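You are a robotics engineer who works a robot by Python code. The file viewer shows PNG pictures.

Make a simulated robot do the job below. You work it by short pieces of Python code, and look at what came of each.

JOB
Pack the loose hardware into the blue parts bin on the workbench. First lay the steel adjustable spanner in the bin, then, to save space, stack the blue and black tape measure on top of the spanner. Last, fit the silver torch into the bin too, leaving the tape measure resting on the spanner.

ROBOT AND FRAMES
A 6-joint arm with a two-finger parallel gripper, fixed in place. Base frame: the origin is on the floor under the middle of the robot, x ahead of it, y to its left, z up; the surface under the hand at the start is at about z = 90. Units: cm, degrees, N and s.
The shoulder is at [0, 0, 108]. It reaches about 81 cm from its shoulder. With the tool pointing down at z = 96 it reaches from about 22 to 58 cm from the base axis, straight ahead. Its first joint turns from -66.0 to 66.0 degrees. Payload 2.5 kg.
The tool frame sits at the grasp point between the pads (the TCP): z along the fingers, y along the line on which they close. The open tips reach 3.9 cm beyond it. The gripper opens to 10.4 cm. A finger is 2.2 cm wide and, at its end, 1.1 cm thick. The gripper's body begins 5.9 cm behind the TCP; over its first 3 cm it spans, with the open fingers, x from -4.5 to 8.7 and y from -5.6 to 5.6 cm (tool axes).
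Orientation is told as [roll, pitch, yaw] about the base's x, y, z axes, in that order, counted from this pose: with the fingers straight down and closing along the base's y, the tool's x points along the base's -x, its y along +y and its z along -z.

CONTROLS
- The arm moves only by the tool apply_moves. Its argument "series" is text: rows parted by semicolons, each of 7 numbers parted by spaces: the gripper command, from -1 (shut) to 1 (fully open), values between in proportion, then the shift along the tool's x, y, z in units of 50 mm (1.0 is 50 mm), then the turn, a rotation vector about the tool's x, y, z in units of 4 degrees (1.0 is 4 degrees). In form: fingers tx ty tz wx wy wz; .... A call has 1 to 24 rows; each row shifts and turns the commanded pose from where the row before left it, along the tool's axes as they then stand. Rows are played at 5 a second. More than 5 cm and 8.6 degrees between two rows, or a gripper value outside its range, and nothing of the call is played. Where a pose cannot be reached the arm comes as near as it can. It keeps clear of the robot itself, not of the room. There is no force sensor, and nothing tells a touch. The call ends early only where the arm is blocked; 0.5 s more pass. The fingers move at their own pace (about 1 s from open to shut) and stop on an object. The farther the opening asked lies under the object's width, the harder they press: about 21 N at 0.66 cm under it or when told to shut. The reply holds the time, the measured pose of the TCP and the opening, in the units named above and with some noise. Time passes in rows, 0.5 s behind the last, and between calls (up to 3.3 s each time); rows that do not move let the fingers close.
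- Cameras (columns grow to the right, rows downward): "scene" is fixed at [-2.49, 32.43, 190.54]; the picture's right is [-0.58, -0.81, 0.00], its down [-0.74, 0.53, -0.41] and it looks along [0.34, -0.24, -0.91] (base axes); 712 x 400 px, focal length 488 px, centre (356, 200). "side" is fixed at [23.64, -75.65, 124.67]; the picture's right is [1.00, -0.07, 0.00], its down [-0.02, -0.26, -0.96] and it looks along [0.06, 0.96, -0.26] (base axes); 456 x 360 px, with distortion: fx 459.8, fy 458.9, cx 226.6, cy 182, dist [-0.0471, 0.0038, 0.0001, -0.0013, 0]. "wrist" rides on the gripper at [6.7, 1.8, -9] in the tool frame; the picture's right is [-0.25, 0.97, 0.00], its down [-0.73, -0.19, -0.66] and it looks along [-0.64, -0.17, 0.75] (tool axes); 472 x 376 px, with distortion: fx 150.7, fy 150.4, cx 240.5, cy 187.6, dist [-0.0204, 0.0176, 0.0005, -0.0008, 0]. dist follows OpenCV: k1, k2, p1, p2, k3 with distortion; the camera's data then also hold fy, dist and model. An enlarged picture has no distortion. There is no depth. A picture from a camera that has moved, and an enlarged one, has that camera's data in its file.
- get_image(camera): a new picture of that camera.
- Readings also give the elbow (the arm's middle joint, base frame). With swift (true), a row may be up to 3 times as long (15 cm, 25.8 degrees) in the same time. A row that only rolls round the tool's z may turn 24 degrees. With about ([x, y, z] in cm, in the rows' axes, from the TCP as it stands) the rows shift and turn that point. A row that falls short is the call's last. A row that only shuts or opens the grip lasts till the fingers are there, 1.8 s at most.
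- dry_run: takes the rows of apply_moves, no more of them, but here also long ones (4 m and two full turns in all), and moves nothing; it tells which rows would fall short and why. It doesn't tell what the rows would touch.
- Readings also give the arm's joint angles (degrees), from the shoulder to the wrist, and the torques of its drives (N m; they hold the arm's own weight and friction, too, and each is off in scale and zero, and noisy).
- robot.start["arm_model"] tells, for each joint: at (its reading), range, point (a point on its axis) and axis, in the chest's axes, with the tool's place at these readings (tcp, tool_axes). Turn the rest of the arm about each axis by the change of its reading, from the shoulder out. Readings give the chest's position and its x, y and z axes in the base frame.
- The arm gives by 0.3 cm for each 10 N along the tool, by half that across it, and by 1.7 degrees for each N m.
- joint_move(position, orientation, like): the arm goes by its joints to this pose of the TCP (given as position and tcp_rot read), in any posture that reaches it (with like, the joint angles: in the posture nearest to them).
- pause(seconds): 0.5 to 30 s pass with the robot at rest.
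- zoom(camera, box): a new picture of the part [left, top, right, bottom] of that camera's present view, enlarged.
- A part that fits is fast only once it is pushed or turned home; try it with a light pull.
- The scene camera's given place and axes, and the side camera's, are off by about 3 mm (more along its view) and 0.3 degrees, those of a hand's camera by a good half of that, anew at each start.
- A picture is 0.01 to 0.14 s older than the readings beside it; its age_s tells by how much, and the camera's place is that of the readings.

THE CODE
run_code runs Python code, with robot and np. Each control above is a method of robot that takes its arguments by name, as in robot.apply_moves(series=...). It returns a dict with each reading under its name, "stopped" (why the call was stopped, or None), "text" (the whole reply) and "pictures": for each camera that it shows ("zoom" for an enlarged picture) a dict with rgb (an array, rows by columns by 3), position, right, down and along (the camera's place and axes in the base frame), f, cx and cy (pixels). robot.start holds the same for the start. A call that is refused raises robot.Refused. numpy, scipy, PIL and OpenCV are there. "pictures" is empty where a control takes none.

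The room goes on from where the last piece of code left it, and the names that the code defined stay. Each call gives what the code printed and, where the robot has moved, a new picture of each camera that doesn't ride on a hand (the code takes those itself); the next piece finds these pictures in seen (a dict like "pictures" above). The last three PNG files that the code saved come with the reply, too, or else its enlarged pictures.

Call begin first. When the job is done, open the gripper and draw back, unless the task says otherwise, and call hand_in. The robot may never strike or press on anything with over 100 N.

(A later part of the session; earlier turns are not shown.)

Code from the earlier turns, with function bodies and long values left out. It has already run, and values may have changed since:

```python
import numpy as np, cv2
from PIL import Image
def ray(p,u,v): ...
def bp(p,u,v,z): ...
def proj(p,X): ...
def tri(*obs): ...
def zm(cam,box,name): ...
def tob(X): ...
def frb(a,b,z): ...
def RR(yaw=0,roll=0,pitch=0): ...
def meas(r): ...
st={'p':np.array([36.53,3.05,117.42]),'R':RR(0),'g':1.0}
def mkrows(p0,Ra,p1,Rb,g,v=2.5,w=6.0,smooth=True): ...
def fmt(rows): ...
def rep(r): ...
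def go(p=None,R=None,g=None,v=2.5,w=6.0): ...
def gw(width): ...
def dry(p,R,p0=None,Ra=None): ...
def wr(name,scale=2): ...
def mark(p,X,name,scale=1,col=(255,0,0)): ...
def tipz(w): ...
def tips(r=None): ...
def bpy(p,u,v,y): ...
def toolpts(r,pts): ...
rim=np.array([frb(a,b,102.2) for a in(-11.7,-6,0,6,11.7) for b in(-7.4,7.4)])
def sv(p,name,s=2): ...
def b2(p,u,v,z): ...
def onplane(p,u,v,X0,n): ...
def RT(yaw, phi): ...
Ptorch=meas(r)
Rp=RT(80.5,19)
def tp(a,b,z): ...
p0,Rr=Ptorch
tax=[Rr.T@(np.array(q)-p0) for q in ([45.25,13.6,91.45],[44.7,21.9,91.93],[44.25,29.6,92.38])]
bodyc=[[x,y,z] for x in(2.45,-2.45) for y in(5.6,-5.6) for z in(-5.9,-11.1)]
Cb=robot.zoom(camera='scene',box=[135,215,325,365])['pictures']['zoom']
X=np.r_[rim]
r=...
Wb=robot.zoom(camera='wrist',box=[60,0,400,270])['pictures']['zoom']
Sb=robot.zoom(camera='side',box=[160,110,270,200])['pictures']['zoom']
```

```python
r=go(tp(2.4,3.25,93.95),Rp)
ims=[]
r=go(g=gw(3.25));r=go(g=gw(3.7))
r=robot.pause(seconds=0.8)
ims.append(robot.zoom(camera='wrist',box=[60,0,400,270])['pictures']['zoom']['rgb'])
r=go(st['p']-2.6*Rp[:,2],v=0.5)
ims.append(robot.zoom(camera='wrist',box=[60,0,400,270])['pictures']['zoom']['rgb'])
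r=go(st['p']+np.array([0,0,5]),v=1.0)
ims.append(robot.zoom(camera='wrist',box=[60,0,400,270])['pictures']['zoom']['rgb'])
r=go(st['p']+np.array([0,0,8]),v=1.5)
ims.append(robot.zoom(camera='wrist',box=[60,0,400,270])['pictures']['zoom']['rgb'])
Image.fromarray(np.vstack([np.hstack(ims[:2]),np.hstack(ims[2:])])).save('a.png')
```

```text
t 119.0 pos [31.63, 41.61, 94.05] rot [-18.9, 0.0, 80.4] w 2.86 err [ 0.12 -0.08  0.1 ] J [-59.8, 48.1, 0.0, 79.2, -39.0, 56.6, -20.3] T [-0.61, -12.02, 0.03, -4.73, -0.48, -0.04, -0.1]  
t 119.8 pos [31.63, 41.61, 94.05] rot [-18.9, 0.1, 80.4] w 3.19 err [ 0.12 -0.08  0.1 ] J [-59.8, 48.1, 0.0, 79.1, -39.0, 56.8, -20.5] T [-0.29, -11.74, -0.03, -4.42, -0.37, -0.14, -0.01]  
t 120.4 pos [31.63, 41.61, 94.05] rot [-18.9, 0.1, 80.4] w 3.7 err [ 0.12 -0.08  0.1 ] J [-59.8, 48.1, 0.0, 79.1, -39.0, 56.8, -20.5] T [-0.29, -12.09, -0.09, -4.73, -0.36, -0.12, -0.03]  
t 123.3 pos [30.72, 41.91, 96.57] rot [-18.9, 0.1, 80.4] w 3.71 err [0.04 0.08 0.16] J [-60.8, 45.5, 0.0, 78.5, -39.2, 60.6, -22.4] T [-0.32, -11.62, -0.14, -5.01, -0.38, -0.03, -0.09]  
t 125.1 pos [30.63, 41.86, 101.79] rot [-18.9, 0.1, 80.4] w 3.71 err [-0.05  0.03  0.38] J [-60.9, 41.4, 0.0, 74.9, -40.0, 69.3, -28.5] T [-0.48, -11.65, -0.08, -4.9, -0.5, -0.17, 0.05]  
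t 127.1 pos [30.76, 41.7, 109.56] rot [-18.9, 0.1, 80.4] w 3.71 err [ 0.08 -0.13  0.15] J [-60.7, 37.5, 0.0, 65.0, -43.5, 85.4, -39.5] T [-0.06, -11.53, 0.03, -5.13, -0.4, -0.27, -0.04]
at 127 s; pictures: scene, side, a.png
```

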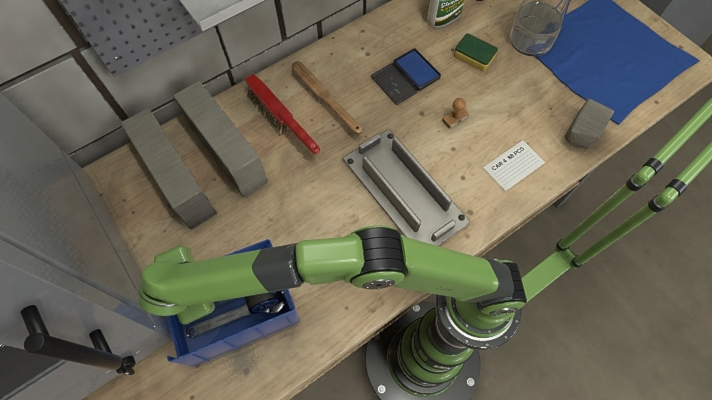

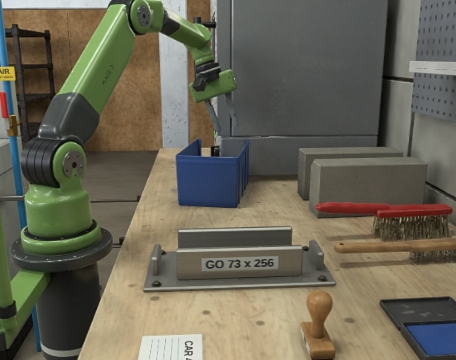

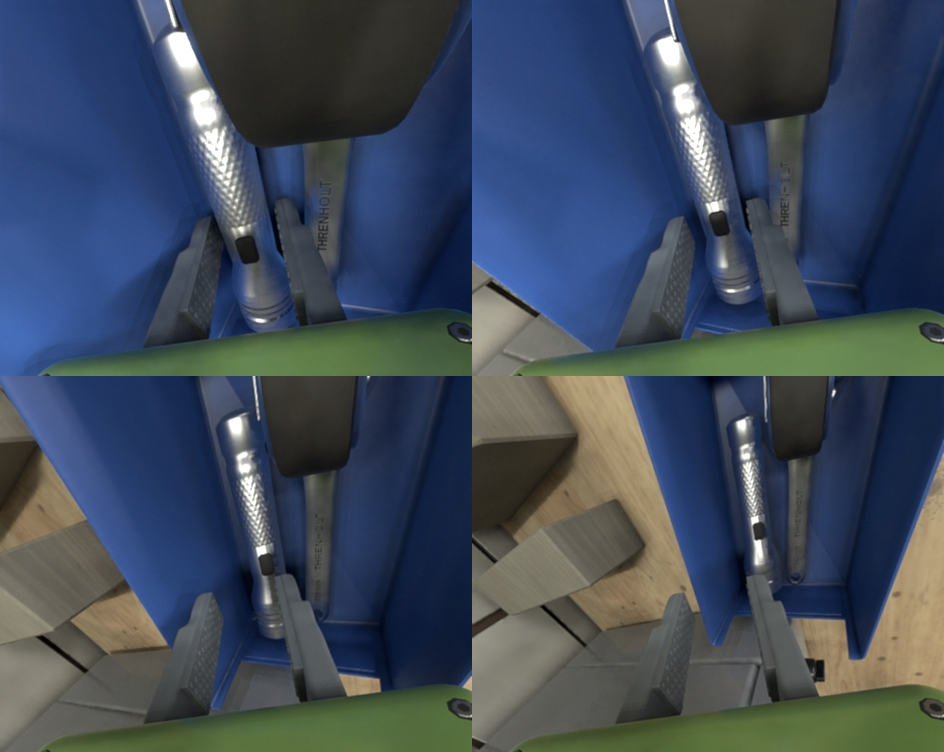

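```python
r=go([33,28,116],RR(70),v=2.5,w=5)
r=go([36.5,3.0,117.5],RR(0),g=1.0,v=3,w=6)
F0=robot.zoom(camera='scene',box=[140,230,310,375])['pictures']['zoom']
r=robot.pause(seconds=6);rep(r)
F1=robot.zoom(camera='scene',box=[140,230,310,375])['pictures']['zoom'];sv(F1,'a.png')
F2=robot.zoom(camera='scene',box=[205,268,324,335])['pictures']['zoom'];sv(F2,'b.png')
now=robot.get_image(camera='scene')['pictures']['scene']['rgb'].astype(float)
was=robot.start['pictures']['scene']['rgb'].astype(float)
now*=was.mean()/now.mean()
df=np.clip(np.abs(cv2.GaussianBlur(now-was,(3,3),0)).max(2)*4,0,255).astype(np.uint8)
Image.fromarray(df).resize((1424,800)).save('c.png')
print('change over wait',np.abs(cv2.GaussianBlur(F1['rgb'].astype(float)-F0['rgb'],(5,5),0)).max())
```

```text
t 129.2 pos [33.05, 28.06, 116.27] rot [-0.2, -0.2, 70.0] w 3.71 err [0.05 0.06 0.27] J [-40.4, 24.2, 0.0, 71.3, -31.6, 101.5, -61.1] T [-0.52, -8.88, -0.29, -5.11, -0.17, 0.07, -0.02]  
t 132.4 pos [36.44, 2.95, 117.56] rot [0.2, 0.1, 0.1] w 10.37 err [-0.06 -0.05  0.06] J [-4.5, 11.8, 0.0, 86.8, -29.6, 97.7, -25.5] T [-0.22, -7.79, -0.03, -4.9, -0.14, 0.06, -0.07]  
t 138.4 pos [36.41, 2.94, 117.57] rot [0.2, 0.1, 0.2] w 10.37 err [-0.09 -0.06  0.07] J [-4.5, 11.7, 0.0, 86.8, -29.6, 97.7, -25.5] T [-0.42, -7.15, -0.2, -5.24, -0.07, 0.03, -0.01]  
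change over wait 6.9765625
at 138 s; pictures: scene, side, a.png, b.png, c.png
```

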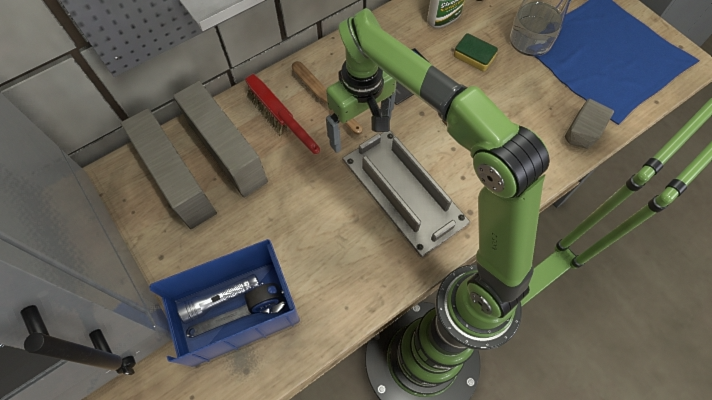

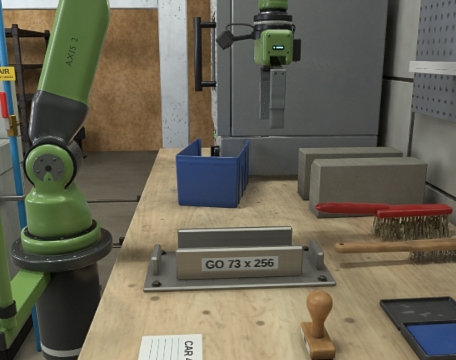

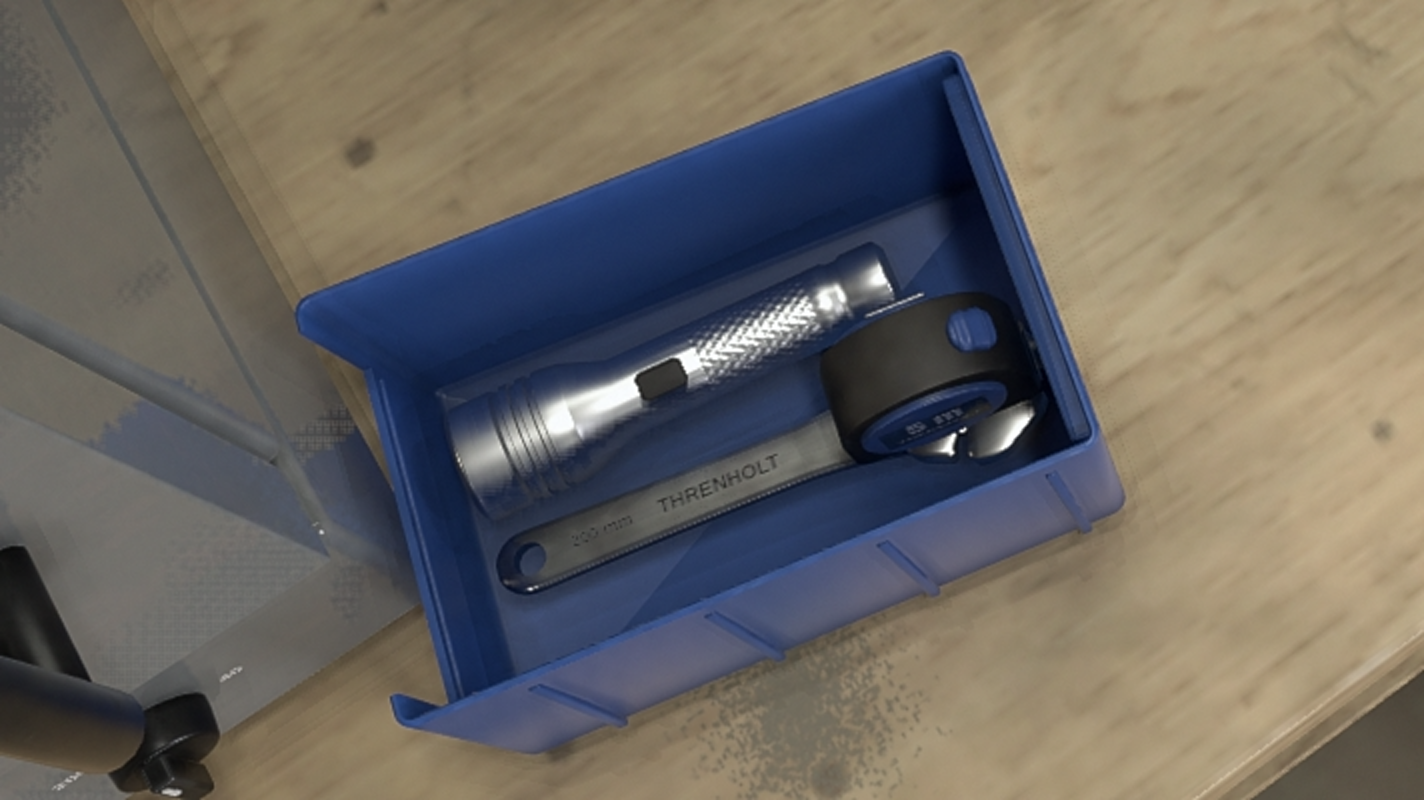

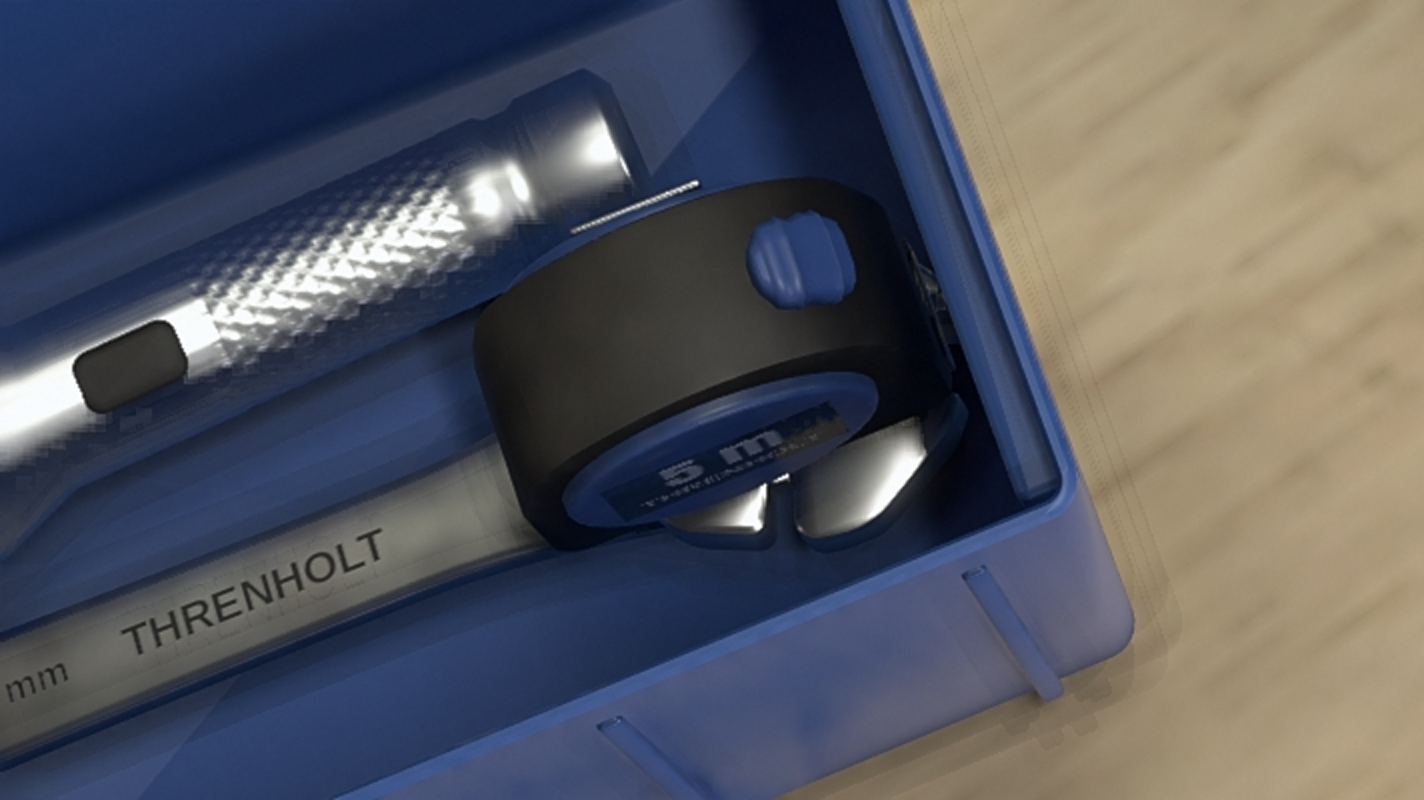

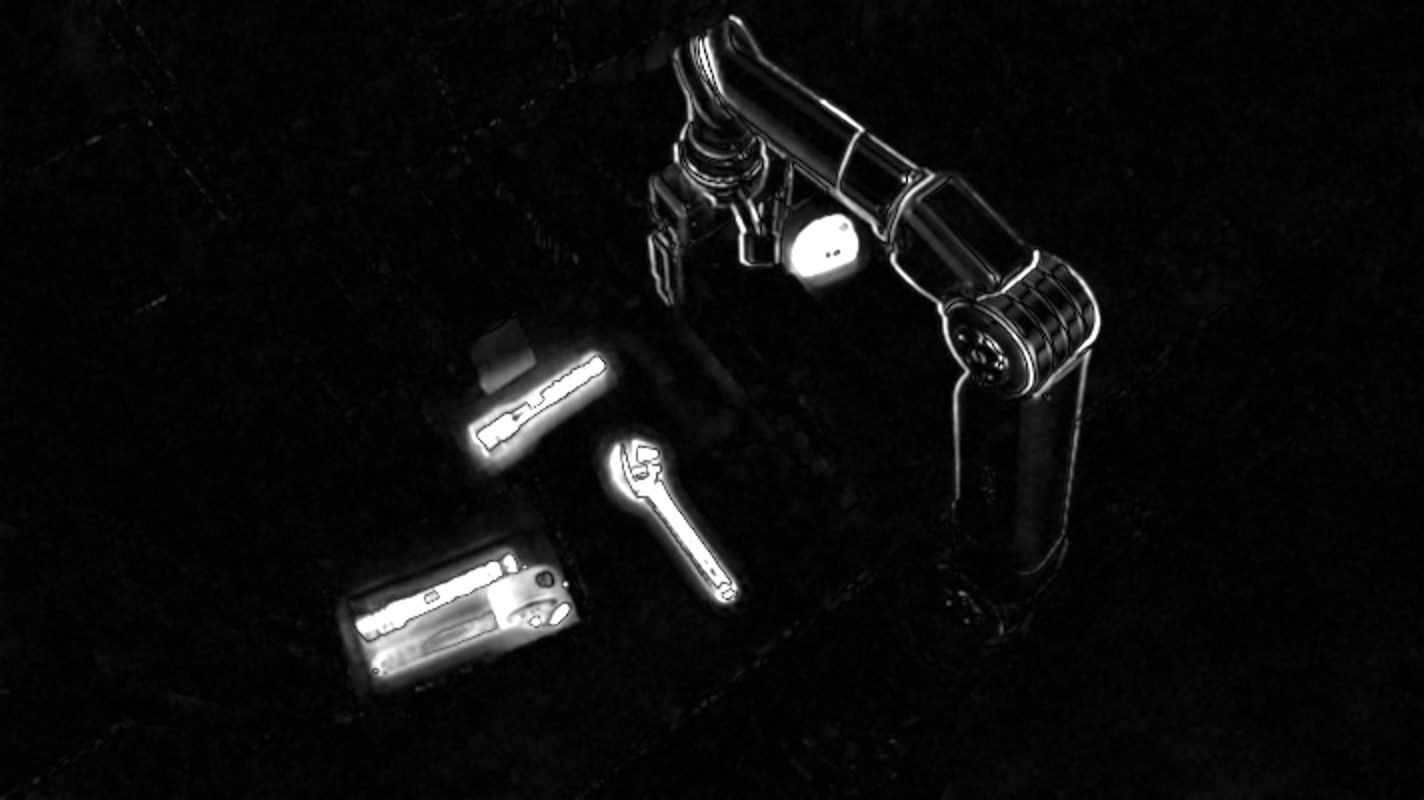

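Request:
hand_in()

```text
Handed in.
```

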